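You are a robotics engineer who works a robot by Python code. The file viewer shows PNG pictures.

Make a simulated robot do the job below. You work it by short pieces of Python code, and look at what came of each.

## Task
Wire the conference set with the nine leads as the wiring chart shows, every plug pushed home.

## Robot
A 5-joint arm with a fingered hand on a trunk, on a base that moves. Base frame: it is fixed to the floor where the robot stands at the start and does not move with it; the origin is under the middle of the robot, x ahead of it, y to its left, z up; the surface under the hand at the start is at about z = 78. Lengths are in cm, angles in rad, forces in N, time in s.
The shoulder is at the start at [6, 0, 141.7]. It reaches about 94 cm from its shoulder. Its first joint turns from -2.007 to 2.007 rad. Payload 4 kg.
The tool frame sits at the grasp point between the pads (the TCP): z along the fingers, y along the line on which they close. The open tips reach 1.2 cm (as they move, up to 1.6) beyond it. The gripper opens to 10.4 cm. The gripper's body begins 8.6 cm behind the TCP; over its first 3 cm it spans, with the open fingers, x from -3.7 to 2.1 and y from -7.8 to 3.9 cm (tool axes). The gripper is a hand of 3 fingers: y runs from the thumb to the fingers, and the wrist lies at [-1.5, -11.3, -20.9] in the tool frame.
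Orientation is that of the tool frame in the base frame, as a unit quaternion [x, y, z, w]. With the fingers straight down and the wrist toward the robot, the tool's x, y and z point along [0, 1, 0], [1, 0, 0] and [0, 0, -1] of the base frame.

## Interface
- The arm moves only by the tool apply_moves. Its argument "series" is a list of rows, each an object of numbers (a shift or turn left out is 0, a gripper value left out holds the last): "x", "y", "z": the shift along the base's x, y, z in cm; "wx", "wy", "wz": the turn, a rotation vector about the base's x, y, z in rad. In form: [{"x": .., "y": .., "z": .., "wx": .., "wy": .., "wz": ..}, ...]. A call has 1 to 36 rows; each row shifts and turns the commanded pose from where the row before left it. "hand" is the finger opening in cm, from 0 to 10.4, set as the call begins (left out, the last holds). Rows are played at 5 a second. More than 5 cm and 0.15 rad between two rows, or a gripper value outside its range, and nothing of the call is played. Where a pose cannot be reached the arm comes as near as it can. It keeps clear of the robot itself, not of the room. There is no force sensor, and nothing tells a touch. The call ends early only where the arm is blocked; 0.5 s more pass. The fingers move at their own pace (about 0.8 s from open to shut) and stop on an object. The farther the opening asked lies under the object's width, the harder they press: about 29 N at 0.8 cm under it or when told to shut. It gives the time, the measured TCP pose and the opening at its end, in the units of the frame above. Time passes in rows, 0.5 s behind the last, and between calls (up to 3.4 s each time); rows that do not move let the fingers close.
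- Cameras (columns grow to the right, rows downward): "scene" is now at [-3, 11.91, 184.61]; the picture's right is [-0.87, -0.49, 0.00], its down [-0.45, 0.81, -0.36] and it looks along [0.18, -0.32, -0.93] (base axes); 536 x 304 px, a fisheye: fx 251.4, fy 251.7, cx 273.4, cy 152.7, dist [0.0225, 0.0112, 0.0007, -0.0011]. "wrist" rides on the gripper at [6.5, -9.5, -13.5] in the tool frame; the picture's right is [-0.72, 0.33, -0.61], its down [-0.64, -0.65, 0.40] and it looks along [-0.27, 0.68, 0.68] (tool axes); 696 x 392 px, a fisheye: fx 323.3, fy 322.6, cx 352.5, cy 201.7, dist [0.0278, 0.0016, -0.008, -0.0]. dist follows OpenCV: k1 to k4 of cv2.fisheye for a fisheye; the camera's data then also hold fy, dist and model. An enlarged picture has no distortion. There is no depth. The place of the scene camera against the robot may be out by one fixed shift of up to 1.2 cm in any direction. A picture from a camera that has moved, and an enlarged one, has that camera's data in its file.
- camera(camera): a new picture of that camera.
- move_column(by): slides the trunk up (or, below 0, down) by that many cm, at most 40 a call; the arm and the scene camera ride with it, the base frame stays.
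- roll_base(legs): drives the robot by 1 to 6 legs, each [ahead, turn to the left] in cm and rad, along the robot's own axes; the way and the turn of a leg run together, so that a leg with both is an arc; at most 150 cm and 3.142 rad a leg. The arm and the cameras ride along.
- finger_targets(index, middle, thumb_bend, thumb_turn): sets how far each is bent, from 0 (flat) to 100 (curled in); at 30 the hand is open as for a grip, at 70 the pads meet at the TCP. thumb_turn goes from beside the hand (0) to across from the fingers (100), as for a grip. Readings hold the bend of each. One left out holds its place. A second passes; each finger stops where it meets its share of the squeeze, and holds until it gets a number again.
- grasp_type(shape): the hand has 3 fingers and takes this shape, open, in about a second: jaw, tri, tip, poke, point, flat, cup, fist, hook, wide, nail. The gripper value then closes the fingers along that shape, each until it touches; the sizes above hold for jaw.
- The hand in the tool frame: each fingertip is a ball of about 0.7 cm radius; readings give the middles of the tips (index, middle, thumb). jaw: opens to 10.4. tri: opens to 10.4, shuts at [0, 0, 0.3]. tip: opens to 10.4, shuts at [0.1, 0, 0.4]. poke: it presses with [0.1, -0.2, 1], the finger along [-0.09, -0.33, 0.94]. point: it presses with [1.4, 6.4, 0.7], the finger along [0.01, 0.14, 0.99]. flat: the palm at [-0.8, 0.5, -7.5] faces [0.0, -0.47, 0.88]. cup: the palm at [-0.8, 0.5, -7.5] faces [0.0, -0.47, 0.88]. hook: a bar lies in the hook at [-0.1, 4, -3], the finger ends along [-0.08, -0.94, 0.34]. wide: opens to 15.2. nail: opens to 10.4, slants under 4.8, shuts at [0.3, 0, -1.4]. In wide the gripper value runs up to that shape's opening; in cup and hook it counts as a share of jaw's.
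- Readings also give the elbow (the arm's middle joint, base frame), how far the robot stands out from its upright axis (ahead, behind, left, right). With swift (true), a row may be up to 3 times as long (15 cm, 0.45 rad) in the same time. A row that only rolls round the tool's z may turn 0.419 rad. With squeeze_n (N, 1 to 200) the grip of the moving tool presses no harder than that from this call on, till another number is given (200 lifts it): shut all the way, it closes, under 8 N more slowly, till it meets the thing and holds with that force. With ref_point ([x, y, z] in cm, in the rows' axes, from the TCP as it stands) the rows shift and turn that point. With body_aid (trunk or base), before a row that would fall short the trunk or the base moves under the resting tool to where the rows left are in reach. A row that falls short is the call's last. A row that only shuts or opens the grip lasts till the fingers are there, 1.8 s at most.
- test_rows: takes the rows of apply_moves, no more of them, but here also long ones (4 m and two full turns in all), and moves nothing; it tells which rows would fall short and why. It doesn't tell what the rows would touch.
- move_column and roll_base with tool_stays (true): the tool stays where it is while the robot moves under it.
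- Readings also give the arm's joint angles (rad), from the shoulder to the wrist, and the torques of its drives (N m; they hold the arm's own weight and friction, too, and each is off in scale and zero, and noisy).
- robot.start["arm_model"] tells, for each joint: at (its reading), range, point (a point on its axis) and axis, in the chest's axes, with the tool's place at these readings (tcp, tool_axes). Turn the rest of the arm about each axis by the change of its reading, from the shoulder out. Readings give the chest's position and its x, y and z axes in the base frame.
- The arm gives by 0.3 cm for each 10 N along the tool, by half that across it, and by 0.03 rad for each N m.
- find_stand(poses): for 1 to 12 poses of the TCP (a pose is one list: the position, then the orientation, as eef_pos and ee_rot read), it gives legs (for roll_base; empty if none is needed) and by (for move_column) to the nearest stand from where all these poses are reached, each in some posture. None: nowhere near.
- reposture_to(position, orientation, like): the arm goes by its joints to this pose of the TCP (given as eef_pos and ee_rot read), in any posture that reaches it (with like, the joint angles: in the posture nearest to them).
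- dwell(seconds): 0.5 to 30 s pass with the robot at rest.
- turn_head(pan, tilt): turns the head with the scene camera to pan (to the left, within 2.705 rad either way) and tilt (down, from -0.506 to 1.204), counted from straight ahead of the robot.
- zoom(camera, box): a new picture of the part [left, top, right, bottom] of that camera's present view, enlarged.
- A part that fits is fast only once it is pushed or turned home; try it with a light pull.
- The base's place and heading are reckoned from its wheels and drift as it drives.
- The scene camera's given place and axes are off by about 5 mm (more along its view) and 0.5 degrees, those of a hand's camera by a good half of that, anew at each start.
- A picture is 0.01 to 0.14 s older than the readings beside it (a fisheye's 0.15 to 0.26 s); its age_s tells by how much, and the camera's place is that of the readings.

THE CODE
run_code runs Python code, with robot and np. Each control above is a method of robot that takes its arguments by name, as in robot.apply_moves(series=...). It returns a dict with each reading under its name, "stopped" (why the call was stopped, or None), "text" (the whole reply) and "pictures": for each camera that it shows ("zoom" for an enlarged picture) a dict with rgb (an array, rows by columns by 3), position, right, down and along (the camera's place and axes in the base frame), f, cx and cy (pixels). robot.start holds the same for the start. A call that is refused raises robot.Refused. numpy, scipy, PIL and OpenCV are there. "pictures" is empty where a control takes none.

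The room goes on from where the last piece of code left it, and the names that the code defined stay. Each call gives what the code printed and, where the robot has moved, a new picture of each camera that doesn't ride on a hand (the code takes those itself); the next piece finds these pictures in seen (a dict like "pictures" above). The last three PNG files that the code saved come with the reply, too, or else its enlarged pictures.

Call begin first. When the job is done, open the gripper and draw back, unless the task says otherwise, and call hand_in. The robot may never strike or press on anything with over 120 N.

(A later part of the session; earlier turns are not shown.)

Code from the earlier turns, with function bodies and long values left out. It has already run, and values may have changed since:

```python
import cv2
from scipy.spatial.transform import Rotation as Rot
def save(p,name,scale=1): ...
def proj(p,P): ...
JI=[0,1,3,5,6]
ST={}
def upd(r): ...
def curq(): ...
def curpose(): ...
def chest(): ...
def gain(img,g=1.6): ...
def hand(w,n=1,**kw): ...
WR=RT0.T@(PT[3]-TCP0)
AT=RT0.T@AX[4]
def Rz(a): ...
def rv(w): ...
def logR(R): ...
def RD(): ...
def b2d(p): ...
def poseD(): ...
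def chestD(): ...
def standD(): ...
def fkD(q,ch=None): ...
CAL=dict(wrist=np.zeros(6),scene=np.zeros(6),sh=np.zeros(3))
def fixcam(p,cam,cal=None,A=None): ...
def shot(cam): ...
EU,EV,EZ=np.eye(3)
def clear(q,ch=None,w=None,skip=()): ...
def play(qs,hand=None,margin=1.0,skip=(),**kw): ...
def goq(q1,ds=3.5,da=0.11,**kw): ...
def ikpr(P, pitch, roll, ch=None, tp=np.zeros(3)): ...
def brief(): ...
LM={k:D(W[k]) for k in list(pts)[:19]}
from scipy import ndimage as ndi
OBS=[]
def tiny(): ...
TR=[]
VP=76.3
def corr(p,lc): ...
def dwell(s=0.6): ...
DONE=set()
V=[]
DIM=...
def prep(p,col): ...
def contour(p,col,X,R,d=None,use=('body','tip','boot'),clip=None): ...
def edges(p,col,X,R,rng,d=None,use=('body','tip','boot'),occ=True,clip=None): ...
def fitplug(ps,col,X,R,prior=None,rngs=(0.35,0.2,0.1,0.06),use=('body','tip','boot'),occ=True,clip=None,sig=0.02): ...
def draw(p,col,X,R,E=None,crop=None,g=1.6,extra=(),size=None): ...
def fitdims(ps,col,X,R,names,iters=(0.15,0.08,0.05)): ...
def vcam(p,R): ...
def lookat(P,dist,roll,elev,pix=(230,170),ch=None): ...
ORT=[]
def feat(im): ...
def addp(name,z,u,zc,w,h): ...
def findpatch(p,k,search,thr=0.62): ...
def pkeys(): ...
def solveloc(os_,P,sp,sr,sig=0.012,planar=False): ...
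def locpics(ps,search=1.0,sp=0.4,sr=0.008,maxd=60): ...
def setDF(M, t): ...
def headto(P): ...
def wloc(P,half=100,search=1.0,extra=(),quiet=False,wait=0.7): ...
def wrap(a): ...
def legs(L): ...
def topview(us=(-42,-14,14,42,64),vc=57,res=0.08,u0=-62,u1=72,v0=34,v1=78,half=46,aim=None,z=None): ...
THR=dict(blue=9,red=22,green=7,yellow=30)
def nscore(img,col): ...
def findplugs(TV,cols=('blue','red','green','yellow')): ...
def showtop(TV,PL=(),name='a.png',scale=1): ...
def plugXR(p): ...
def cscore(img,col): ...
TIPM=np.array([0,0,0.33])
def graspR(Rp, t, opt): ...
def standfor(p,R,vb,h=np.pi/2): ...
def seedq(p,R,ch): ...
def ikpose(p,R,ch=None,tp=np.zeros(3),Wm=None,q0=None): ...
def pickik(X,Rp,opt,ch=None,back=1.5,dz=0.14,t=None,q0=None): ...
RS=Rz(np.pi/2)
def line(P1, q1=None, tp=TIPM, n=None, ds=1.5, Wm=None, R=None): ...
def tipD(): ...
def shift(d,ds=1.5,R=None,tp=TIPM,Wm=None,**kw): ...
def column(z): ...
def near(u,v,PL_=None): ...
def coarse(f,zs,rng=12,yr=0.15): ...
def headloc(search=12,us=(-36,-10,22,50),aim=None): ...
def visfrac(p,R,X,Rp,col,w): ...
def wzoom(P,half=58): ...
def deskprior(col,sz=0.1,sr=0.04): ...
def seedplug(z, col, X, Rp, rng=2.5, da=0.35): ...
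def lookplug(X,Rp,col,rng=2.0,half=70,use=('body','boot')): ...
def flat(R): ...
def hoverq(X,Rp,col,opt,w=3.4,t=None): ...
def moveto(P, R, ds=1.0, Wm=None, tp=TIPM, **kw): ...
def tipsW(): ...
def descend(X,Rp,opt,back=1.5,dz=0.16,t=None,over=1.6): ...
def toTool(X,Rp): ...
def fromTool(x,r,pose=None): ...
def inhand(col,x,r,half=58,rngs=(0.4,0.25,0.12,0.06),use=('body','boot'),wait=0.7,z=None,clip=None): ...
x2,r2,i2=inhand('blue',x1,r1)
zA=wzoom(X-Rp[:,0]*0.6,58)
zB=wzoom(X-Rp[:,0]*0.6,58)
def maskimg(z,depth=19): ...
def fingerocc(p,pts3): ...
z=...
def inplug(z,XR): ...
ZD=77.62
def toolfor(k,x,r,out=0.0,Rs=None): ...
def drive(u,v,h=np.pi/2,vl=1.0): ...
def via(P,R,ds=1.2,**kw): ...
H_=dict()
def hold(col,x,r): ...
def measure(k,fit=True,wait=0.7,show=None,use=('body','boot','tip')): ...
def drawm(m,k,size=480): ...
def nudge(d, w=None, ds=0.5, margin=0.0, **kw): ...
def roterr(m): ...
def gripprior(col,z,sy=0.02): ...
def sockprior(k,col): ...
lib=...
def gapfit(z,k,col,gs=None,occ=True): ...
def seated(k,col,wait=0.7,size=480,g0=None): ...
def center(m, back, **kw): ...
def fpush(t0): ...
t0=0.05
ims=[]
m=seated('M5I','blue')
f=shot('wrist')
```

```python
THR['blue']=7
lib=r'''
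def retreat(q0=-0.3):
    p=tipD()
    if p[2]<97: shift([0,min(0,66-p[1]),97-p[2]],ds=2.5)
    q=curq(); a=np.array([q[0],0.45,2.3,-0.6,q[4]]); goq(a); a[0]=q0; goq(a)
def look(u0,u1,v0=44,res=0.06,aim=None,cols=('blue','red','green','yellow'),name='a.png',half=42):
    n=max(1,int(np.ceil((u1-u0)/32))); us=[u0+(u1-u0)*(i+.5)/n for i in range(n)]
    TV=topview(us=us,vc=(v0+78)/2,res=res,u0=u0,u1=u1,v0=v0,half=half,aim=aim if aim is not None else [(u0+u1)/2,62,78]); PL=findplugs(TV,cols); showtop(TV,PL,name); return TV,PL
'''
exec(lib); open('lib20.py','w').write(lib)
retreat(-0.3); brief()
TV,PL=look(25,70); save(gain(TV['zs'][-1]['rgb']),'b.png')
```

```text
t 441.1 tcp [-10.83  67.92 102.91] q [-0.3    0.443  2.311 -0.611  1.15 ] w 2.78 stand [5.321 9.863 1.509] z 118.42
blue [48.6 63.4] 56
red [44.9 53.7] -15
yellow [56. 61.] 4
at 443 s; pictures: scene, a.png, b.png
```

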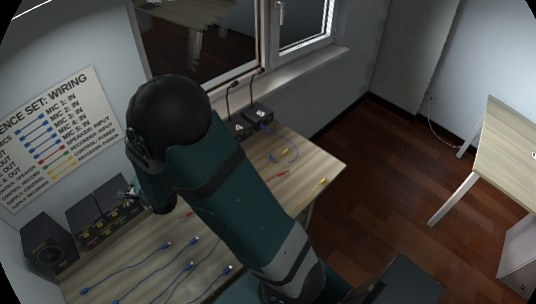

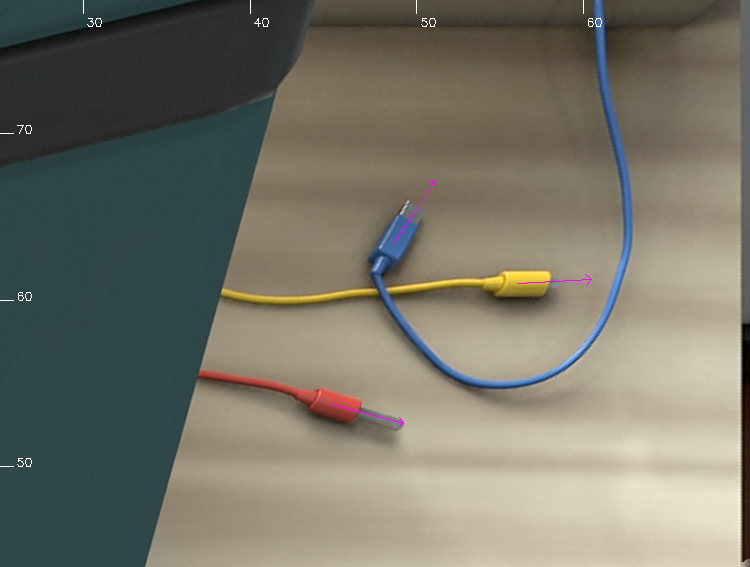

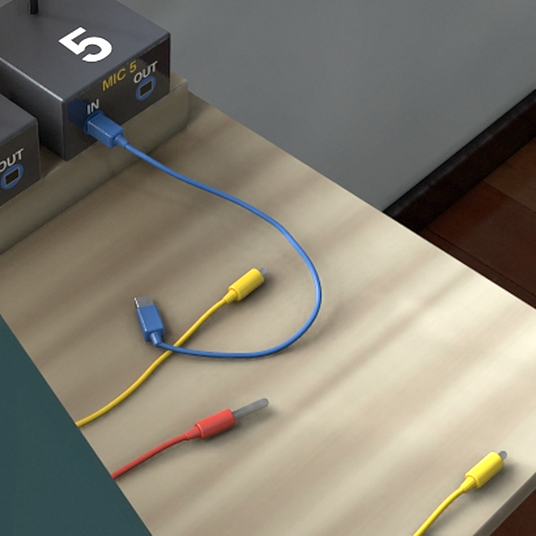

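```python
pl=near(48.6,63.4); X,Rp=plugXR(pl)
q=lookat(X-Rp[:,0],21,0.9,0.95,pix=(240,230)); print(q,fkD(q)[0],clear(q))
qm=curq(); qm[0]=q[0]; goq(qm); goq(q,ds=2.5); brief()
H_.clear()
X1,R1,z,info=lookplug(X,Rp,'blue',rng=2.5,half=60)
Xs,Rs_,i2=fitplug([z],'blue',X1+[0,0,0.15],flat(R1)@rv([np.pi/2,0,0]),lambda X,R:np.array([(X[2]-ZD-0.75)/0.1,R[2,0]/0.04]),use=('body','boot')); print(Xs,np.degrees(Rot.from_matrix(Rs_).as_euler('xyz')),i2['n'],i2['inl'],i2['rms'])
save(np.hstack([gain(z['rgb']),draw(z,'blue',X1,R1,crop=3.2,size=696)]),'a.png')
```

```text
[ 0.811  1.085  1.814 -0.521  0.9  ] [48.823 56.859 79.322] (0.47, 'tip', 'desk')
Traceback (most recent call last):
  File "code53", line 4, in <module>
    qm=curq(); qm[0]=q[0]; goq(qm); goq(q,ds=2.5); brief()
                                    ~~~^^^^^^^^^^
RuntimeError: clearance (0.46, 'tip', 'desk')
at 447 s; pictures: scene
```

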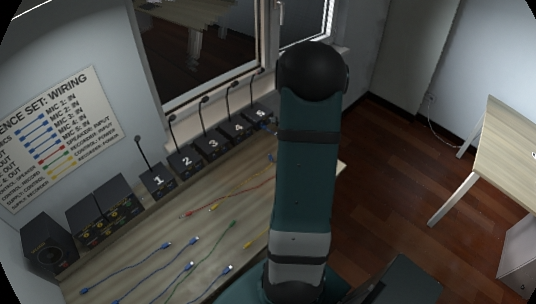

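```python
q=lookat(X-Rp[:,0],26,0.9,0.95,pix=(250,260)); print(q,fkD(q)[0],clear(q))
goq(q,ds=2.5,margin=3); brief()
H_.clear()
X1,R1,z,info=lookplug(X,Rp,'blue',rng=2.5,half=58)
Xs,Rs_,i2=fitplug([z],'blue',X1+[0,0,0.15],flat(R1)@rv([np.pi/2,0,0]),lambda X,R:np.array([(X[2]-ZD-0.75)/0.1,R[2,0]/0.04]),use=('body','boot')); print(Xs,np.degrees(Rot.from_matrix(Rs_).as_euler('xyz')),i2['n'],i2['inl'],i2['rms'])
save(np.hstack([gain(z['rgb']),draw(z,'blue',X1,R1,crop=3.2,size=696)]),'a.png')
```

```text
[ 0.812  0.964  1.975 -0.656  0.9  ] [47.815 55.846 84.214] (5.53, 'tip', 'desk')
t 449.6 tcp [47.69 56.1  84.59] q [ 0.808  0.958  1.977 -0.654  0.904] w 2.78 stand [5.337 9.847 1.509] z 118.43
plug [49.11 64.52 78.28] rpy [ 1.   0.1 59.2] seed 0.94 97 93 0.053
[49.081 64.491 78.324] [106.813   0.338  59.241] 83 65 0.054
at 450 s; pictures: scene, a.png
```

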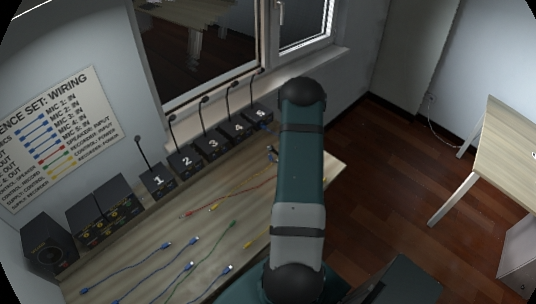

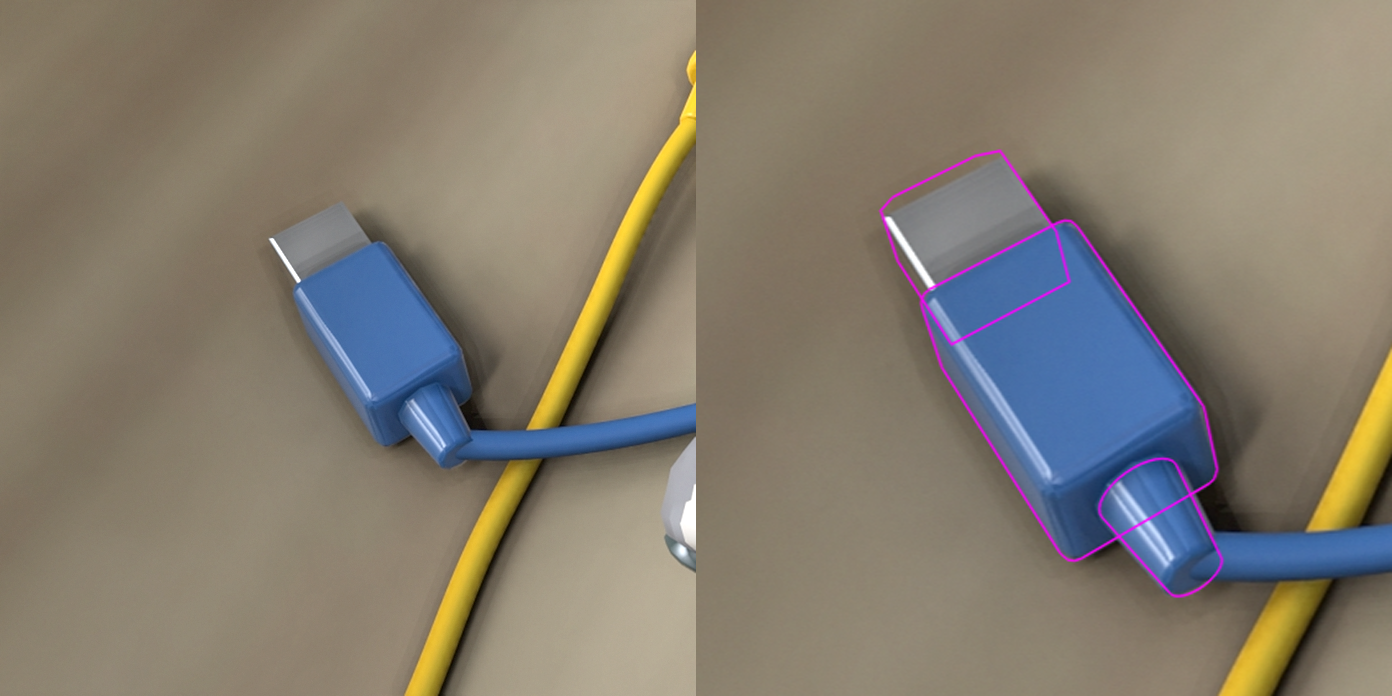

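```python
lib=r'''
def vertq(P,q0=None,pitch=None):
    return ikpr(P,np.arctan2(0.799,0.602) if pitch is None else pitch,0.0,tp=TIPM)
def turnplug(X,Rp,a1,col='blue',at=-0.4,piv=3.6,pitch=None):
    a0=np.arctan2(Rp[1,0],Rp[0,0]); da=wrap(a1-a0); sg=-np.sign(da); B=X-flat(Rp)[:,0]*piv; hw=0.75 if col=='blue' else 0.6
    hand(0.3,squeeze_n=5); q=vertq(np.r_[X[:2],ZD+4],pitch=pitch); yv=fkD(q)[1][:,1]; off=poseD()[0]-fkD(curq())[0]
    def P(a,ex=0,z=0.85):
        R=Rz(a); return np.r_[(B+R@np.array([piv+at,sg*(hw+0.6+0.55*abs(yv@R[:,1])+ex),0]))[:2],ZD+z]
    goq(vertq(P(a0,0.7,4),pitch=pitch),ds=2); off=poseD()[0]-fkD(curq())[0]
    qs=[vertq(P(a0,0.7,z)-off,pitch=pitch) for z in (3,2,1.3,0.85)]+[vertq(P(a0,0.3)-off,pitch=pitch)]
    n=int(abs(da)/0.1)+1; qs+=[vertq(P(a0+da*i/n)-off,pitch=pitch) for i in range(n+1)]+[vertq(P(a1,0.4,z)-off,pitch=pitch) for z in (0.9,2,3.5,5)]
    play(qs,margin=0.05,skip=('tip',))
    return B+Rz(a1)[:,0]*piv,Rz(a1)
def viewplug(X,Rp,col,roll=0.9,rng=2.5,dist=26,pix=(250,260),elev=0.95):
    for d in (dist,dist+2,dist+4,dist+7):
        q=lookat(X-Rp[:,0],d,roll,elev,pix=pix)
        if clear(q)[0]>3: break
    goq(q,ds=2.5); H_.clear(); X1,R1,z,info=lookplug(X,Rp,col,rng=rng,half=58); return X1,R1,draw(z,col,X1,R1,crop=4.5,size=480)
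'''
exec(lib); open('lib21.py','w').write(lib)
Xe,Re=turnplug(X1,R1,np.radians(95))
hand(3.2)
X2,R2,im=viewplug(Xe,Re,'blue'); save(im,'a.png')
for tt in (np.radians(51),):
    R=graspR(flat(R2),tt,'A'); print('stand for pick',standfor(X2-1.5*R2[:,0],R,10)); R=graspR(RS,tt,'A'); print('stand for M4O',standfor(LM['M4O']-2.0*EV,R,10))
print(pickik(X2,flat(R2),'A')[1:3])
```

```text
plug [46.57 64.96 78.2 ] rpy [ 0.7  1.  82.2] seed 0.92 101 99 0.062
stand for pick (np.float64(-7.969291875141522), np.float64(51.80398416950506), np.float64(90.21269694514754))
stand for M4O (np.float64(-3.839858316659637), np.float64(57.24184746785062), np.float64(97.09135597520499))
(np.float64(0.0027261350974389924), np.float64(88.34402816734902))
at 462 s; pictures: scene, a.png
```

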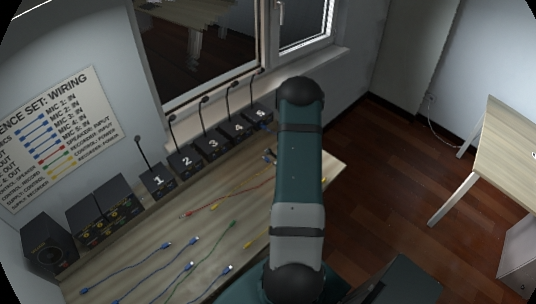

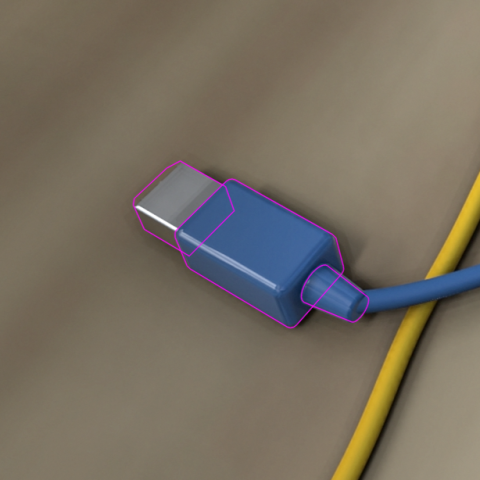

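```python
lib=r'''
def aheadfor(p,R):
    c,A=chestD(); s=c+A@np.array([6,0,0.]); w=p+R@WR; a=R@AT; h=A[:,0]
    cr=lambda x,y:x[0]*y[1]-x[1]*y[0]
    return cr(w-s,a)/cr(h,a)
VMAX=12.0
def rollahead(d,tol=0.5):
    s=standD(); vmax=VMAX if s[0]<84 else 20
    d=min(d,(vmax-s[1])/np.sin(s[2]))
    if abs(d)>tol: legs([[d,0]])
    return d
def pick(X,Rp,col,opt,t=None,back=1.6,dz=0.08,w=3.3,sq=14,rng=2.0,adjust=True):
    H_.clear(); Rf=flat(Rp)
    if t is not None and adjust:
        R=graspR(Rf,np.radians(t),opt); print('roll ahead',round(rollahead(aheadfor(X-back*Rf[:,0]-R@TIPM,R)),1))
    hand(w); qg,qv,qh=hoverq(X,Rf,col,opt,w)
    if np.linalg.norm(fkD(qh)[0]-poseD()[0])>14:
        qm=curq(); qm[0]=qh[0]; qm[4]=qh[4]
        if fkD(qm)[0][2]>92: goq(qm)
    goq(qh); goq(qv,ds=2)
    X,Rp,z,info=lookplug(X,Rf,col,rng=rng); im=draw(z,col,X,Rp,info['E'][0],crop=3.6,size=480)
    return X,Rp,im
def grab(X,Rp,col,opt,back=1.6,dz=0.08,sq=14,t=None,lift=2.5,check=True):
    P,R=descend(X,Rp,opt,back,dz,t); ims=[]
    for i in range(3):
        if check: X,Rp,z,info=lookplug(X,Rp,col,rng=0.5); ims=[draw(z,col,X,Rp,info['E'][0],crop=3.6,size=480,extra=tipsW()[[0,2]])]
        Rf=flat(Rp); e=(tipD()-X)@Rf-np.array([-back,0,dz]); print('  centring',e.round(2))
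        if abs(e[2])<0.1 and abs(e[1])<0.25 and abs(e[0])<0.25: break
        if i<2: shift(-Rf@e,ds=0.5,margin=0.0,skip=('tip',)); dwell(0.5)
    x,r=toTool(X,flat(Rp)); hold(col,x,r)
    hand(2.0 if col=='blue' else 1.8); hand(0,squeeze_n=5); hand(0,squeeze_n=sq)
    shift([0,0,lift],ds=0.6,margin=0,skip=('tip',))
    if check:
        H_['x'],H_['r'],im=inhand(col,x,r,use=('body','boot','tip')); ims.append(cv2.resize(im,(480,480)))
    return ims
'''
exec(lib); open('lib22.py','w').write(lib)
retreat(0.0); f,lc=drive(-5.5,8)
X3,R3,im=pick(X2,R2,'blue','A',t=51); save(im,'a.png')
```

```text
headloc (15.6, 3.5, 0.5, 0.8, 0.0) 43 43 0.03 moved [-0.413 -0.705 -0.   ] stand [-5.493  1.204  1.594]
headloc (15.6, 0.5, 0.0, -0.0, 0.0) 44 44 0.03 moved [-0.008  0.096  0.001] stand [-5.7    7.989  1.595]
roll ahead 3.3
grasp t 51.1 err 0.0 hover [ 0.  -4.   2.4] 0.88 clear (0.93, 'f', 'desk')
plug [46.28 64.85 78.23] rpy [ 0.3  1.9 82. ] seed 0.93 106 104 0.063
at 494 s; pictures: scene, a.png
```

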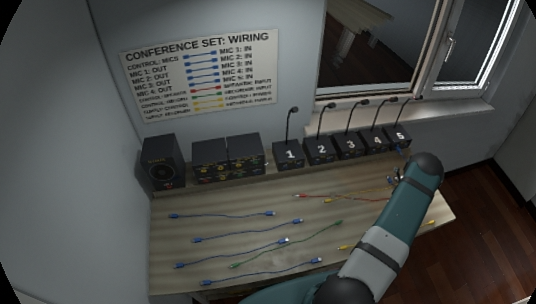

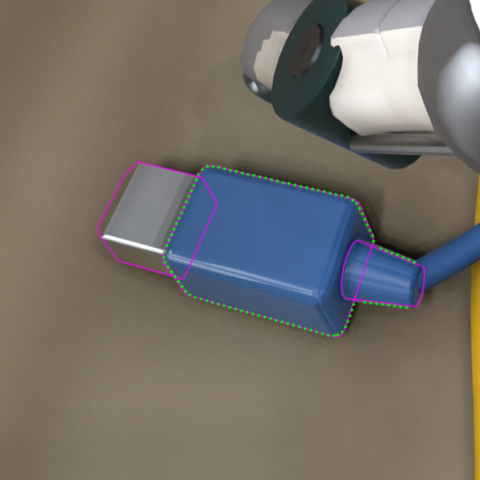

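```python
ims=grab(X3,R3,'blue','A'); save(np.hstack(ims),'a.png')
p,R=toolfor('M4O',H_['x'],H_['r'],0.5); print(aheadfor(p,R))
```

```text
t 51.7 tips in plug axes [-1.39 -2.37  0.29] [-1.46  2.35  0.37]
plug [46.46 64.84 78.15] rpy [ 0.2  2.3 82.7] seed 0.95 67 66 0.062
  centring [0.12 0.17 0.27]
plug [46.62 64.81 78.14] rpy [ 0.2  2.  82.6] seed 0.95 63 63 0.031
  centring [0.03 0.1  0.07]
inhand x [0.77 0.13 1.67] d [0.576 0.024 0.817] dx [-0.05 -0.05 -0.07] drot [-0.   2.7 -2. ] tips [-1.35 -1.32  0.22] [-1.57  1.34  0.21] w 1.45 64 62 0.101
-9.395140567486504
at 504 s; pictures: scene, a.png
```

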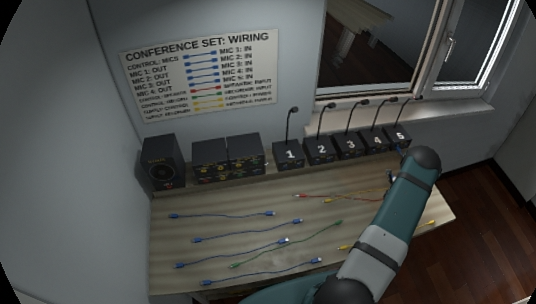

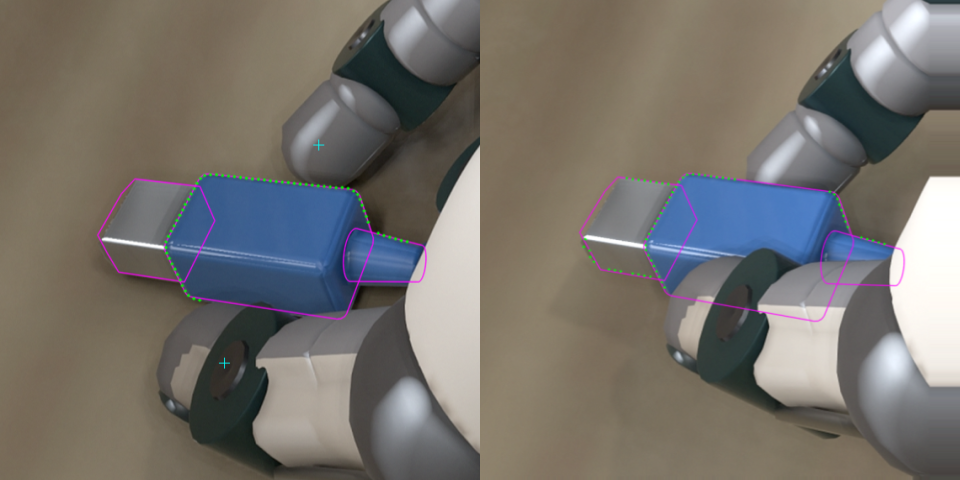

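```python
lib=r'''
def tq(): return np.array(ST['joint torques'])[JI]
def force(t0):
    q=curq(); f=lambda q:(lambda p,R:p+R@TIPM)(*fkD(q)); J=np.array([(f(q+np.eye(5)[i]*1e-4)-f(q))/1e-4 for i in range(5)])/100
    w=1/np.array([0.15,0.8,0.4,0.12,0.04]); a=J[:,1]*w; return round(float(a@((tq()-t0)*w)/(a@a)),1)
def approach(k,out=3.0,via_=None):
    col=H_['col']; x,r=H_['x'],H_['r']; p,R=toolfor(k,x,r,out+DIM[col]['tl']-1.4); tp=x+r[:,0]*DIM[col]['tl']; P=p+R@tp
    Wm=np.diag([6,6 if col=='blue' else 0.3,6])
    p0,R0=fkD(curq()); P0=p0+R0@tp
    if P0[2]<P[2]-1: play(line(np.r_[P0[:2],P[2]],tp=tp,ds=1.2),margin=0.3)
    play(line(P,tp=tp,R=R,Wm=Wm,ds=1.2),margin=0.5)
def align(k,tol=0.09,fit=True,off=(0,0),tries=5):
    m=measure(k,fit); ims=[]
    if m['e'][1]<-1.3: nudge([-m['e'][0]+off[0],-1.0-m['e'][1],-m['e'][2]+off[1]],roterr(m)); m=measure(k,fit)
    for i in range(tries):
        e=m['e']-[off[0],0,off[1]]
        if abs(e[0])<tol and abs(e[2])<tol and -0.45<e[1]: break
        g=0.8 if i else 1
        nudge([-e[0]*g,-0.3-e[1],-e[2]*g],roterr(m) if i==0 else None); m=measure(k,fit)
    H_['t0']=tq(); return m
def enter(k,m,d=0.65,fit=True):
    nudge([-m['e'][0]*0.5,d,-m['e'][2]*0.5],ds=0.22); m=measure(k,fit); m['F']=force(H_['t0']); print('   F',m['F']); return m
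def home(k,fmax=30,step=0.3,n=14,sq=200):
    col=H_['col']; ims=[]; hand(0,squeeze_n=sq); m=seated(k,col); F=force(H_['t0'])
    for i in range(n):
        if m['gap']<0.12 and m['g']<0.16 or F>fmax or m['T'][0][0]>-0.95: break
        shift([0,step if (F>4 or m['gap']<0.9) else min(0.6,m['gap']-0.5),0],margin=-0.2,ds=0.3); m=seated(k,col); F=force(H_['t0']); print('   F',F)
    m['F']=F; return m
def finish(k,m,pull=True,away=(0,-2.5,2.2),w=2.8):
    col=H_['col']; F=m['F']
    if F<17: shift([0,0.3,0],margin=-0.2); dwell(0.5); F=force(H_['t0']); print('   press',F)
    for i in range(5):
        if F<(-2 if pull else 2): break
        shift([0,-min(max((F+(4 if pull else 0))/21,0.12),0.7),0],margin=-0.2); dwell(0.5); F=force(H_['t0']); print('   ease',F)
    hand(w); m=seated(k,col); im=m['im']
    if m['gap']<0.13: DONE.add(k); shift(away,margin=0); print(k,'HOME')
    return m
'''
exec(lib); open('lib23.py','w').write(lib)
shift([0,3,4.5]); legs([[-7,0]]); upd(robot.move_column(by=-7,tool_stays=True)); brief()
approach('M4O'); m=align('M4O'); i1=m['im']; m=enter('M4O',m); save(np.hstack([i1,m['im']]),'a.png')
```

```text
t 508.5 tcp [46.44 58.98 85.01] q [ 0.901  1.004  1.639 -0.555  1.147] w 1.45 stand [-5.672  4.212  1.597] z 111.34
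M4O du 0.45 dz 0.12 depth -1.55 gap 2.91 | yaw -4.3 pitch -0.9 roll -0.3 | slip [ 0.12 -0.07 -0.1 ] n 82 0.105 loc 9 0.05 [0.24 0.01 0.07] w 1.46
M4O du 0.05 dz 0.01 depth -0.96 gap 2.31 | yaw -3.1 pitch -1.5 roll -1.2 | slip [-0.08  0.01  0.01] n 79 0.097 loc 9 0.04 [0.27 0.02 0.08] w 1.45
M4O du 0.06 dz -0.10 depth -0.18 gap 1.54 | yaw -1.9 pitch 0.4 roll -1.3 | slip [ 0.25  0.03 -0.07] n 84 0.06 loc 8 0.05 [ 0.32 -0.09  0.02] w 1.45
M4O du -0.09 dz -0.02 depth -0.42 gap 1.78 | yaw -1.7 pitch -2.3 roll -2.0 | slip [-0.18  0.    0.1 ] n 78 0.07 loc 8 0.05 [ 0.32 -0.06  0.02] w 1.45
M4O du -0.25 dz 0.22 depth 0.03 gap 1.32 | yaw 0.0 pitch -4.2 roll -1.8 | slip [-0.33 -0.01  0.17] n 52 0.072 loc 8 0.05 [0.21 0.03 0.07] w 1.4
   F 2.6
at 519 s; pictures: scene, a.png
```

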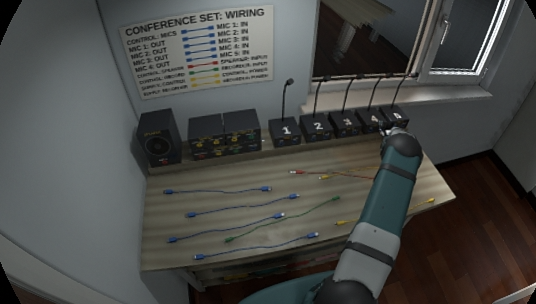

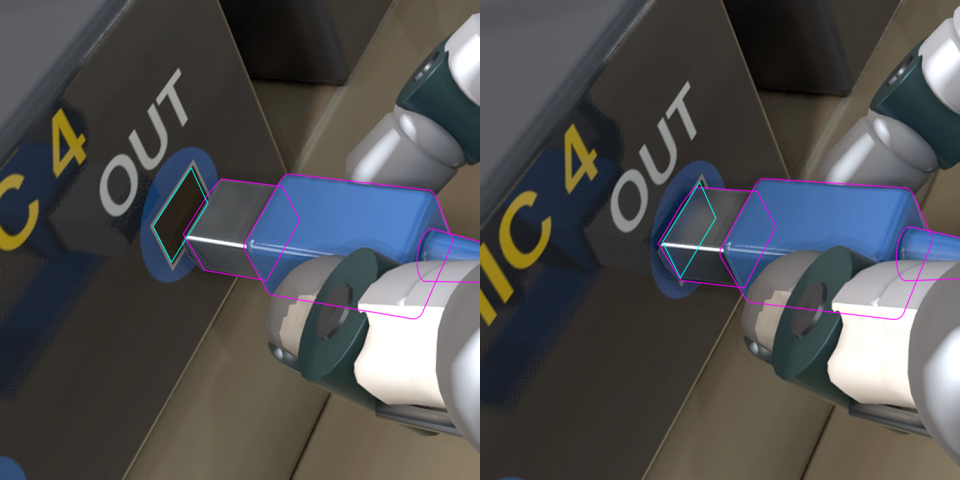

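```python
A_=[]
for st,cam,os_ in OBS+[(0,'wrist',t[1]) for t in TR]:
    if cam!='wrist': continue
    for o in os_[:1]:
        P=o['p']; raw=P['raw']; tp,tR=P['toolb']; C=Rot.from_matrix(np.stack([raw['right'],raw['down'],raw['along']],1)).as_matrix(); A_.append((tR.T@(raw['position']-tp),tR.T@C))
for zz in [v[1] for v in V]+[o[1] for o in ORT]+[zA,zB,m['z']]:
    raw=zz['raw']; tp,tR=zz['toolb']; C=Rot.from_matrix(np.stack([raw['right'],raw['down'],raw['along']],1)).as_matrix(); A_.append((tR.T@(raw['position']-tp),tR.T@C))
for a,b_ in A_: print(a.round(2),logR(A_[-1][1].T@b_).round(4))
for i in range(3):
    zz=wzoom(LM['M4O'],58); print(zz['raw']['position'],zz['raw']['along'],zz['f'],zz['cx'],zz['cy']); rr=dwell(0.5); print('   ',rr['eef_pos'],rr['ee_rot'],rr['fingertips'])
tiny()
```

```text
[  6.25  -9.38 -13.41] [ 0.001 -0.002 -0.004]
[  6.51  -9.67 -13.61] [ 0.    -0.001 -0.002]
[  6.44  -9.64 -13.46] [-0.    -0.002 -0.002]
[  6.44  -9.58 -13.4 ] [ 0.002 -0.002 -0.001]
[  6.58  -9.42 -13.67] [-0.003 -0.002 -0.002]
[  6.41  -9.64 -13.49] [-0.002 -0.    -0.006]
[  6.59  -9.44 -13.51] [-0.002 -0.001 -0.002]
[  6.36  -9.38 -13.71] [ 0.    -0.005 -0.001]
[  6.43  -9.64 -13.43] [-0.002 -0.002 -0.002]
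[  6.58  -9.26 -13.44] [-0.001 -0.    -0.001]
[  6.66  -9.47 -13.38] [-0.002 -0.002 -0.002]
[  6.54  -9.47 -13.5 ] [-0.002 -0.003 -0.004]
[  6.59  -9.56 -13.55] [-0.001 -0.001  0.   ]
[  6.49  -9.48 -13.55] [-0.002 -0.002 -0.002]
[  6.63  -9.51 -13.54] [-0.001 -0.001 -0.001]
[  6.48  -9.56 -13.57] [-0.001 -0.001 -0.002]
[  6.56  -9.53 -13.5 ] [-0.001 -0.003 -0.002]
[  6.39  -9.45 -13.67] [-0.002 -0.001 -0.004]
[  6.41  -9.56 -13.62] [-0.004 -0.003 -0.002]
[  6.43  -9.44 -13.5 ] [ 0.001 -0.002 -0.001]
[  6.57  -9.55 -13.5 ] [-0.003 -0.003 -0.003]
[  6.52  -9.49 -13.51] [-0.001 -0.003 -0.004]
[  6.48  -9.34 -13.57] [-0.004 -0.004 -0.002]
[  6.52  -9.28 -13.53] [-0.003 -0.003 -0.002]
[  6.43  -9.37 -13.58] [-0.003 -0.002 -0.005]
[  6.46  -9.6  -13.46] [ 0.    -0.003 -0.002]
[  6.31  -9.63 -13.6 ] [-0.001 -0.007 -0.002]
[  6.48  -9.42 -13.52] [-0.002 -0.002 -0.004]
[  6.47  -9.42 -13.51] [-0.002 -0.002 -0.004]
[  6.5   -9.4  -13.56] [0. 0. 0.]
[ 51.67 -56.8   98.82] [ 0.177 -0.787 -0.592] 1807.2 645.8 44.3
    [55.83, -68.26, 85.94] [0.881, -0.121, 0.451, 0.079] [[0.15, 1.42, 0.42], [-0.9, -0.28, -5.93], [0.1, -0.99, 0.24]]
[ 51.66 -56.81  98.81] [ 0.177 -0.787 -0.592] 1807.2 645.8 44.3
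    [55.83, -68.26, 85.95] [0.881, -0.121, 0.451, 0.079] [[0.15, 1.42, 0.42], [-0.9, -0.28, -5.93], [0.1, -0.99, 0.24]]
[ 51.66 -56.81  98.82] [ 0.177 -0.787 -0.592] 1807.2 645.8 44.3
    [55.83, -68.26, 85.95] [0.881, -0.121, 0.451, 0.079] [[0.15, 1.42, 0.42], [-0.9, -0.28, -5.93], [0.1, -0.99, 0.24]]
at 520 s; pictures: scene, t.png
```

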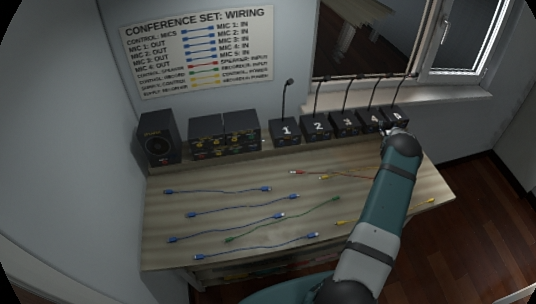

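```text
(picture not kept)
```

```python
RAWP=np.array([6.5,-9.5,-13.52]); RAWR=Rot.from_matrix(np.array([b_ for a,b_ in A_])).mean().as_matrix()
CAMP=RAWP+RAWR@CAL['wrist'][:3]; CAMR=RAWR@rv(CAL['wrist'][3:]); print(CAMP)
YOFF=-0.12
lib=r'''
def toD(p,cam):
    pos,C=fixcam(p,cam); C=RD().T@C; pos=b2d(pos)
    o=dict(p); tool=poseD()
    if cam=='wrist': R=C@CAMR.T; tool=(pos-R@CAMP,R)
    o.update(position=pos,right=C[:,0],down=C[:,1],along=C[:,2],raw=p,cam=cam,tool=tool,toolb=curpose(),A=chest()[1],tips=np.array(ST['fingertips']))
    return o
def corr(p,lc):
    o=dict(p); M=lc['M']
    if p['cam']=='wrist':
        tp,R=lc['tool']; C=R@CAMR; o.update(tool=(tp,R),position=tp+R@CAMP,right=C[:,0],down=C[:,1],along=C[:,2]); return o
    o['position']=M@p['position']+lc['t']
    for k in('right','down','along'): o[k]=M@p[k]
    return o
def gripprior(col,z,sy=0.03):
    p,R=z['tool']; mt=z['tips'][[0,2]].mean(0); L=H_.setdefault('mids',[])
    if not L or not np.allclose(L[-1],mt): L.append(mt)
    m=p+R@(np.mean(L[-8:],0)+[0,YOFF,0]); r0=H_.get('r0')
    def f(X,Rp):
        w=logR((R@r0).T@Rp) if r0 is not None else np.zeros(3)
        if col=='blue': return np.r_[(Rp.T@(m-X))[1]/sy,w/np.array([0.02,0.15,0.03])]
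        y=np.cross(Rp[:,0],np.cross(R[:,1],Rp[:,0])); return np.r_[(m-X)@y/sy,w/np.array([0.005,0.15,0.04])]
    return f
'''
exec(lib); open('lib24.py','w').write(lib)
m=measure('M4O',wait=0); m=measure('M4O',wait=0); print(H_['mids'],H_['x']); ims=[m['im']]
nudge([0.05,0.3,-0.05],ds=0.2); m=measure('M4O'); print(force(H_['t0'])); ims.append(m['im'])
save(np.hstack(ims+[cv2.resize(gain(m['z']['rgb']),(480,480))]),'a.png')
```

```text
[  6.542  -9.7   -13.763]
M4O du -0.25 dz 0.20 depth 0.05 gap 1.31 | yaw 0.4 pitch -4.1 roll -1.9 | slip [ 0.08  0.12 -0.04] n 67 0.074 loc 8 0.05 [0.2  0.02 0.07] w 1.35
M4O du -0.25 dz 0.20 depth 0.05 gap 1.31 | yaw 0.5 pitch -4.1 roll -1.9 | slip [-0.  0.  0.] n 65 0.067 loc 8 0.05 [0.2  0.02 0.07] w 1.35
[array([0.1  , 0.09 , 0.355]), array([0.16 , 0.105, 0.36 ]), array([0.165, 0.1  , 0.37 ]), array([0.125, 0.215, 0.33 ])] [0.75  0.029 1.508]
M4O du -0.21 dz 0.15 depth 0.07 gap 1.28 | yaw 2.2 pitch -4.5 roll -1.9 | slip [-0.09  0.03 -0.05] n 58 0.083 loc 8 0.05 [0.3  0.11 0.02] w 1.34
9.1
at 522 s; pictures: scene, a.png
```

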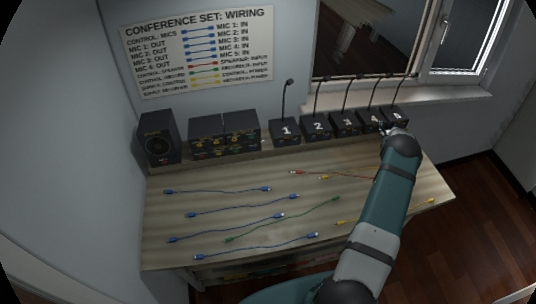

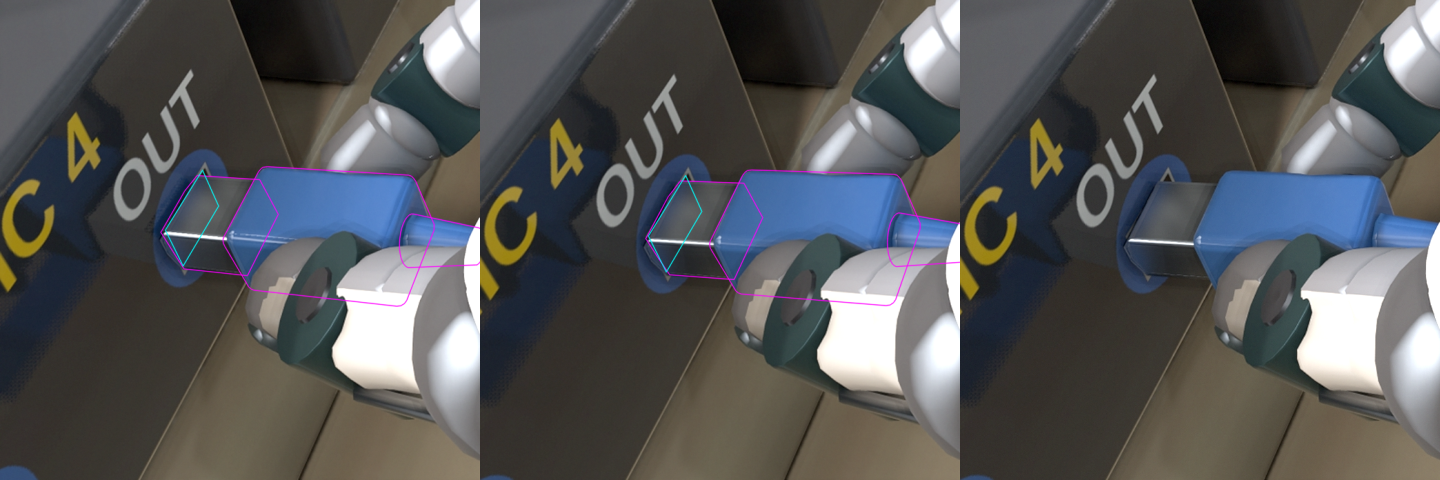

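```python
nudge([0.1,-0.75,-0.1]); m=align('M4O',tol=0.07); i1=m['im']; m=enter('M4O',m); save(np.hstack([i1,m['im']]),'a.png')
```

```text
M4O du 0.03 dz -0.01 depth -0.22 gap 1.57 | yaw -3.1 pitch -2.0 roll -1.2 | slip [ 0.25 -0.13  0.05] n 79 0.143 loc 8 0.05 [ 0.31 -0.04  0.01] w 1.43
M4O du -0.00 dz -0.02 depth 0.32 gap 1.03 | yaw -2.5 pitch -2.7 roll -1.6 | slip [-0.09  0.   -0.06] n 57 0.119 loc 8 0.05 [0.31 0.05 0.05] w 1.46
   F 2.1
at 525 s; pictures: scene, a.png
```

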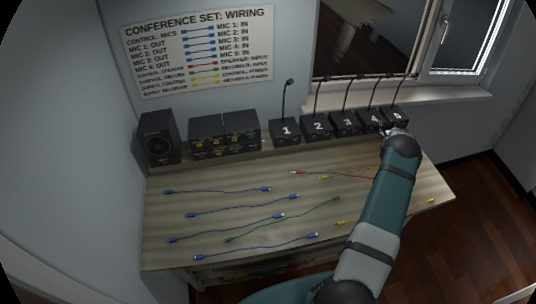

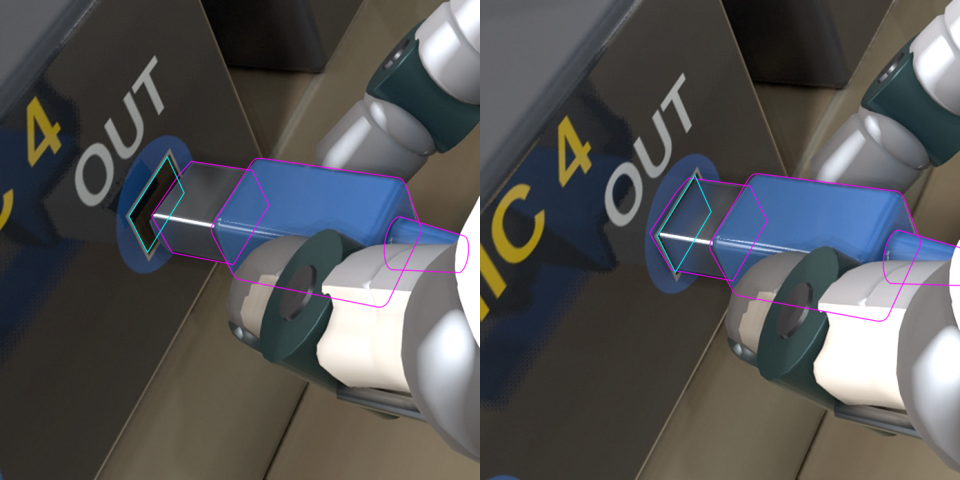

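```python
nudge([0,0.4,0],ds=0.2); dwell(0.5); print(force(H_['t0']))
m=home('M4O'); i1=m['im']
if m['gap']<0.12: m=finish('M4O',m)
save(np.hstack([i1,m['im']]),'a.png')
```

```text
5.5
M4O gap 0.80/0.84 (55.4 vs 41.8) tips [-1.36 -1.14  0.08] [-1.4   1.15  0.28] w 1.14 loc 8 0.05 [ 0.31 -0.1   0.1 ] tq [ -2.6  -24.81  -7.96  -0.96   0.11]
M4O gap 0.65/0.64 (53.0 vs 42.7) tips [-1.34 -1.15  0.09] [-1.39  1.14  0.29] w 1.14 loc 8 0.05 [ 0.26 -0.06  0.  ] tq [ -2.91 -25.23  -8.31  -1.12   0.14]
   F 5.4
M4O gap 0.53/0.53 (49.2 vs 41.9) tips [-1.3  -1.17  0.1 ] [-1.44  1.11  0.23] w 1.14 loc 8 0.05 [ 0.27 -0.    0.19] tq [ -4.69 -26.12  -9.12  -1.39   0.17]
   F 8.7
M4O gap 0.11/0.11 (41.3 vs 34.7) tips [-1.55 -1.2   0.13] [-1.69  1.07  0.27] w 1.14 loc 8 0.05 [0.28 0.04 0.08] tq [ -6.7  -26.82  -9.94  -1.63   0.22]
   F 12.5
   press 11.8
   ease 0.5
   ease -4.9
M4O gap 0.08/0.07 (75.6 vs 27.4) tips [-1.65 -1.95  0.21] [-1.83  2.45  0.18] w 3.04 loc 8 0.05 [ 0.28 -0.01 -0.02] tq [ -0.02 -24.84  -7.58  -0.88   0.08]
M4O HOME
at 538 s; pictures: scene, a.png
```

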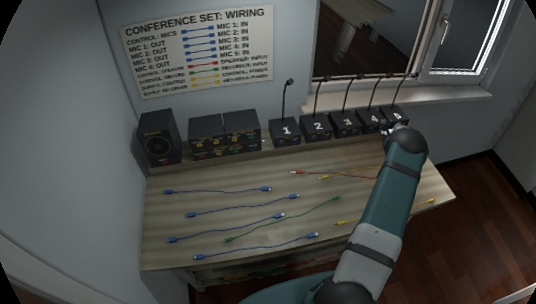

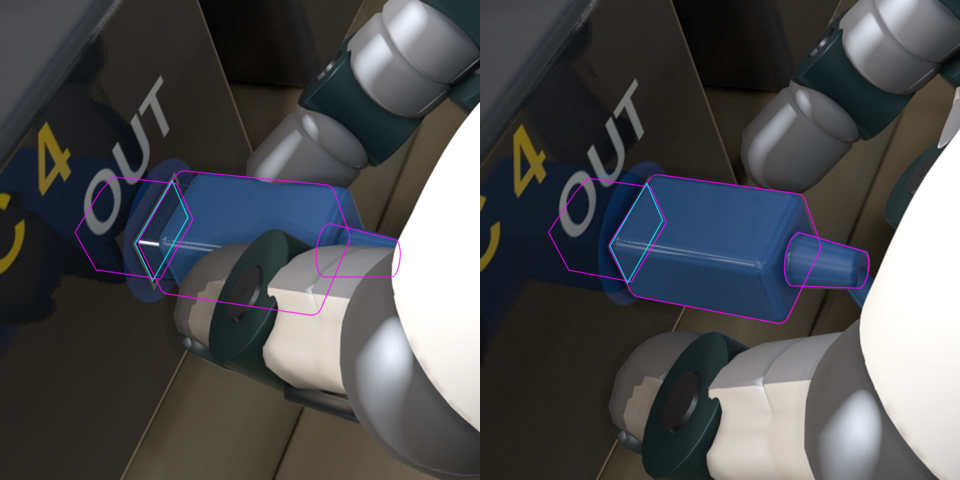

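```python
s_=open('lib19.py').read()
s_=s_.replace("def gapfit(z,k,col,gs=None,occ=True):","def gapfit(z,k,col,gs=None,occ=True,g0=None):").replace("sc=np.array(sc); i=sc.argmax()","sc=np.array(sc)-(0 if g0 is None else 60*np.maximum(np.abs(gs-g0)-0.12,0)); i=sc.argmax()")
s_=s_.replace("g,s1,s2=gapfit(z,k,col); X=S-EV*g","g0=VP-fromTool(H_['x'],H_['r'],z['tool'])[0][1] if (ST['grip_width']<1.7 and 'x' in H_) else None; g,s1,s2=gapfit(z,k,col,g0=g0); X=S-EV*g")
open('lib19.py','w').write(s_); exec(s_)
lib=r'''
def home(k,fmax=29,step=0.3,n=16,sq=200,fend=18):
    col=H_['col']; hand(0,squeeze_n=sq); m=seated(k,col); F=force(H_['t0']); ok=0
    for i in range(n):
        ok=ok+1 if m['gap']<0.13 else 0
        if ok>=2 and F>fend or ok>=4 or F>fmax or m['T'][0][0]>-0.9: break
        shift([0,step if (F>4 or m['gap']<0.9) else min(0.6,m['gap']-0.5),0],margin=-0.2,ds=0.3); m=seated(k,col); F=force(H_['t0']); print('   F',F)
    m['F']=F; return m
def stands(items,ts,us,h=np.pi/2):
    for t in ts:
        for nm,X,Rp,opt in items:
            R=graspR(Rp,np.radians(t),opt); p=X-1.6*Rp[:,0]-R@TIPM; w=p+R@WR; a=R@AT; o=[]
            for u in us:
                rho=(w[0]-u)/a[0]; sh=w-a*rho; o.append('u%d: v %.1f r %.0f'%(u,sh[1]-6,np.linalg.norm((w-sh)[:2])))
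            print('t',t,nm,' | '.join(o))
'''
exec(lib); open('lib25.py','w').write(lib)
retreat(-0.9)
TV,PL=look(-58,70,v0=36,res=0.08,aim=[20,62,78])
X,Rp=plugXR(near(-48,66))
stands([('B1L',X,Rp,'A'),('M4I',LM['M4I'],RS,'A'),('M3O',LM['M3O'],RS,'A')],(48,52,56,60),(-6,-10,-14,-18))
```

```text
blue [-24.4  55.3] -126
blue [-17.1  45.3] 152
blue [-37.3  37.8] 176
red [ 4.9 65.7] 165
red [44.8 53.7] -14
red [69.7 48.4] 90
green [14.6 50.4] 13
yellow [56. 61.] 7
yellow [14.3 60.9] -178
yellow [13.  39.9] 174
yellow [54.7 37.9] 1
t 48 B1L u-6: v 56.3 r 1 | u-10: v 55.7 r 5 | u-14: v 55.1 r 9 | u-18: v 54.5 r 13
t 48 M4I u-6: v 16.0 r 51 | u-10: v 12.1 r 57 | u-14: v 8.1 r 62 | u-18: v 4.2 r 68
t 48 M3O u-6: v 24.3 r 39 | u-10: v 20.3 r 45 | u-14: v 16.4 r 51 | u-18: v 12.4 r 56
t 52 B1L u-6: v 56.9 r 1 | u-10: v 56.2 r 5 | u-14: v 55.5 r 10 | u-18: v 54.8 r 14
t 52 M4I u-6: v 13.0 r 53 | u-10: v 8.8 r 58 | u-14: v 4.6 r 64 | u-18: v 0.4 r 70
t 52 M3O u-6: v 21.7 r 41 | u-10: v 17.6 r 46 | u-14: v 13.4 r 52 | u-18: v 9.2 r 58
t 56 B1L u-6: v 57.4 r 2 | u-10: v 56.6 r 6 | u-14: v 55.8 r 10 | u-18: v 54.9 r 14
t 56 M4I u-6: v 10.2 r 54 | u-10: v 5.8 r 60 | u-14: v 1.4 r 66 | u-18: v -3.0 r 72
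t 56 M3O u-6: v 19.4 r 42 | u-10: v 15.0 r 48 | u-14: v 10.6 r 54 | u-18: v 6.2 r 59
t 60 B1L u-6: v 57.8 r 2 | u-10: v 56.9 r 6 | u-14: v 56.0 r 10 | u-18: v 55.1 r 15
t 60 M4I u-6: v 7.7 r 55 | u-10: v 3.1 r 62 | u-14: v -1.5 r 68 | u-18: v -6.1 r 74
t 60 M3O u-6: v 17.4 r 43 | u-10: v 12.8 r 49 | u-14: v 8.2 r 55 | u-18: v 3.6 r 61
at 549 s; pictures: scene, a.png
```

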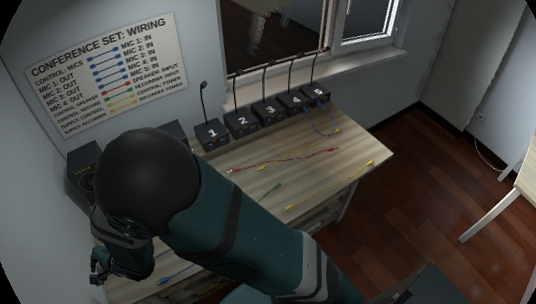

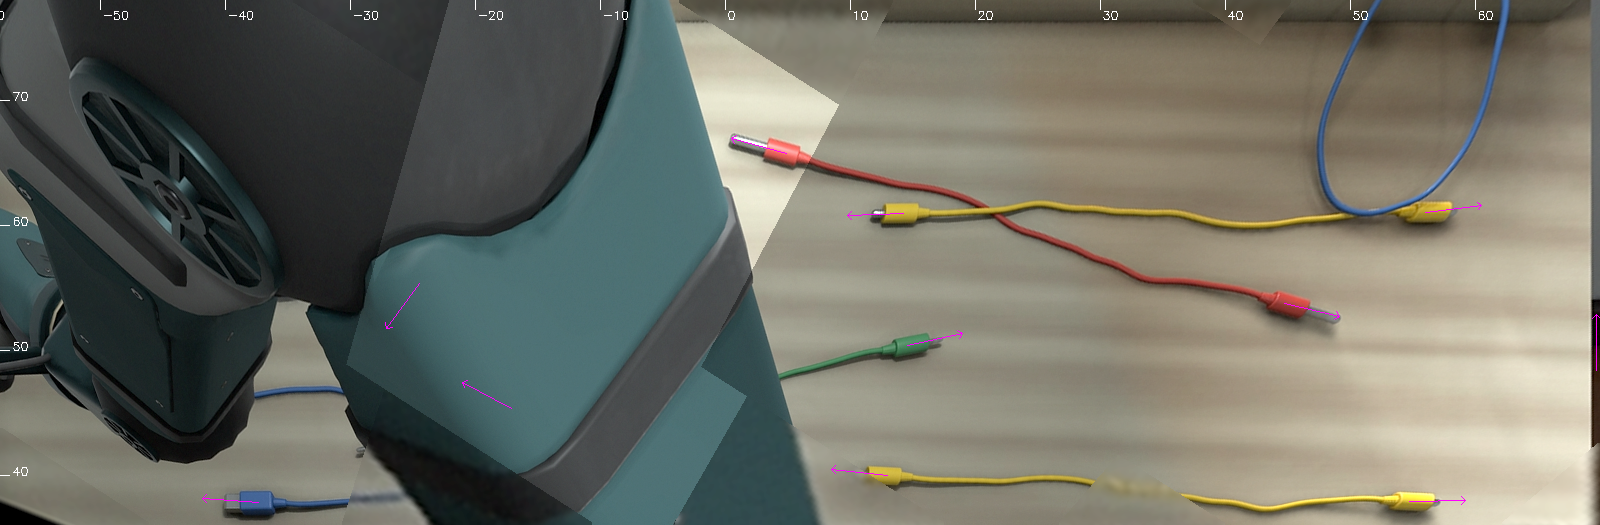

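```python
column(122); goq([1.3,0.35,2.35,-0.5,1.1]); 
TV,PL=look(-58,20,v0=36,res=0.08)
X,Rp=plugXR(near(-48,66))
stands([('B1L',X,Rp,'A')],(48,52,56,60),(-6,-10,-14,-18))
```

```text
blue [-48.2  66.4] 165
blue [-10.6  60.6] -7
blue [-1.1 54.9] 5
blue [-39.   54.4] 177
blue [-8.4 48. ] 6
blue [-46.4  45.3] -180
blue [ 1.  37.9] 3
blue [-37.3  37.7] -178
red [ 5.  65.6] 165
green [14.7 50.2] 12
green [-26.4  42.4] -170
yellow [14.4 60.8] -177
yellow [13.  39.8] 179
t 48 B1L u-6: v -4.2 r 57 | u-10: v 2.7 r 49 | u-14: v 9.7 r 41 | u-18: v 16.6 r 33
t 52 B1L u-6: v 0.1 r 53 | u-10: v 6.6 r 45 | u-14: v 13.1 r 37 | u-18: v 19.6 r 30
t 56 B1L u-6: v 3.5 r 49 | u-10: v 9.7 r 42 | u-14: v 15.8 r 35 | u-18: v 21.9 r 27
t 60 B1L u-6: v 6.2 r 46 | u-10: v 12.1 r 39 | u-14: v 17.9 r 32 | u-18: v 23.8 r 25
at 561 s; pictures: scene, a.png
```

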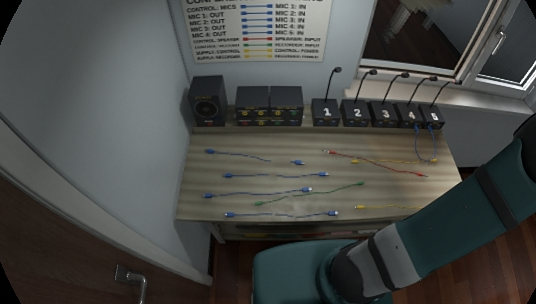

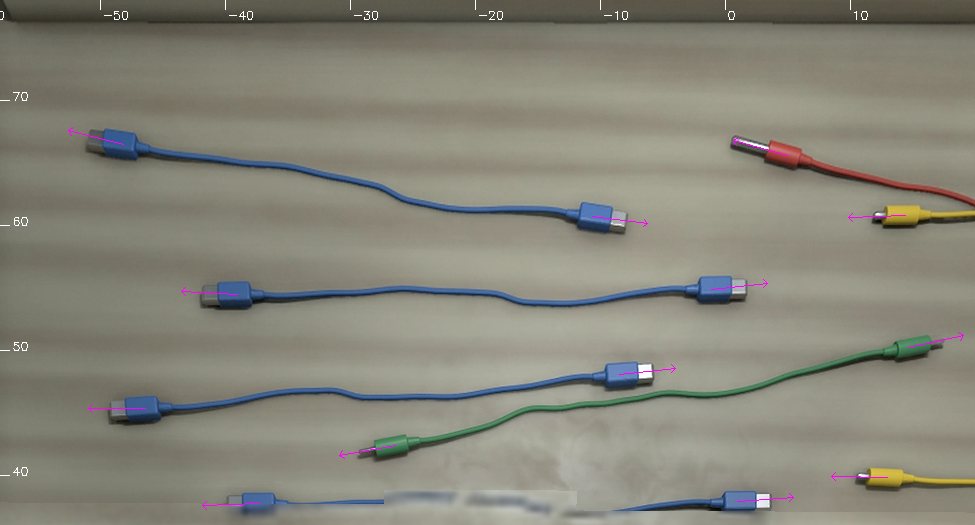

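```python
column(116)
X,Rp,im=pick(X,Rp,'blue','A',t=55)
ims=grab(X,Rp,'blue','A'); save(np.hstack([im]+ims),'a.png')
p,R=toolfor('M4I',H_['x'],H_['r'],0.5); print(aheadfor(p,R)); brief()
```

```text
roll ahead -2.0
grasp t 54.9 err 0.0 hover [ 0.  -4.   2.4] 0.88 clear (0.85, 'f', 'desk')
plug [-49.42  66.55  78.2 ] rpy [  0.1   0.6 171.1] seed 0.94 106 104 0.055
t 42.1 tips in plug axes [-1.46 -2.18  0.28] [-1.43  2.61  0.41]
plug [-49.36  66.6   78.21] rpy [  0.2  -0.  171.9] seed 0.93 86 84 0.065
  centring [0.21 0.25 0.26]
plug [-49.42  66.46  78.26] rpy [  0.2   0.1 171.7] seed 0.92 89 88 0.058
  centring [ 0.18 -0.05  0.17]
plug [-49.53  66.65  78.16] rpy [  0.3  -0.1 171.1] seed 0.89 74 73 0.044
  centring [-0.23 -0.07  0.21]
inhand x [ 1.17 -0.18  1.63] d [ 0.699 -0.006  0.715] dx [-0.09  0.1   0.11] drot [-0.3  3.4  0.2] tips [-1.7  -1.34  0.24] [-1.8   1.12  0.2 ] w 1.75 85 77 0.088
15.254428224914317
t 586.7 tcp [-47.31  66.17  80.61] q [-0.543  1.208  1.457 -0.459  0.984] w 1.75 stand [-5.693  2.255  1.597] z 116.9
at 587 s; pictures: scene, a.png
```

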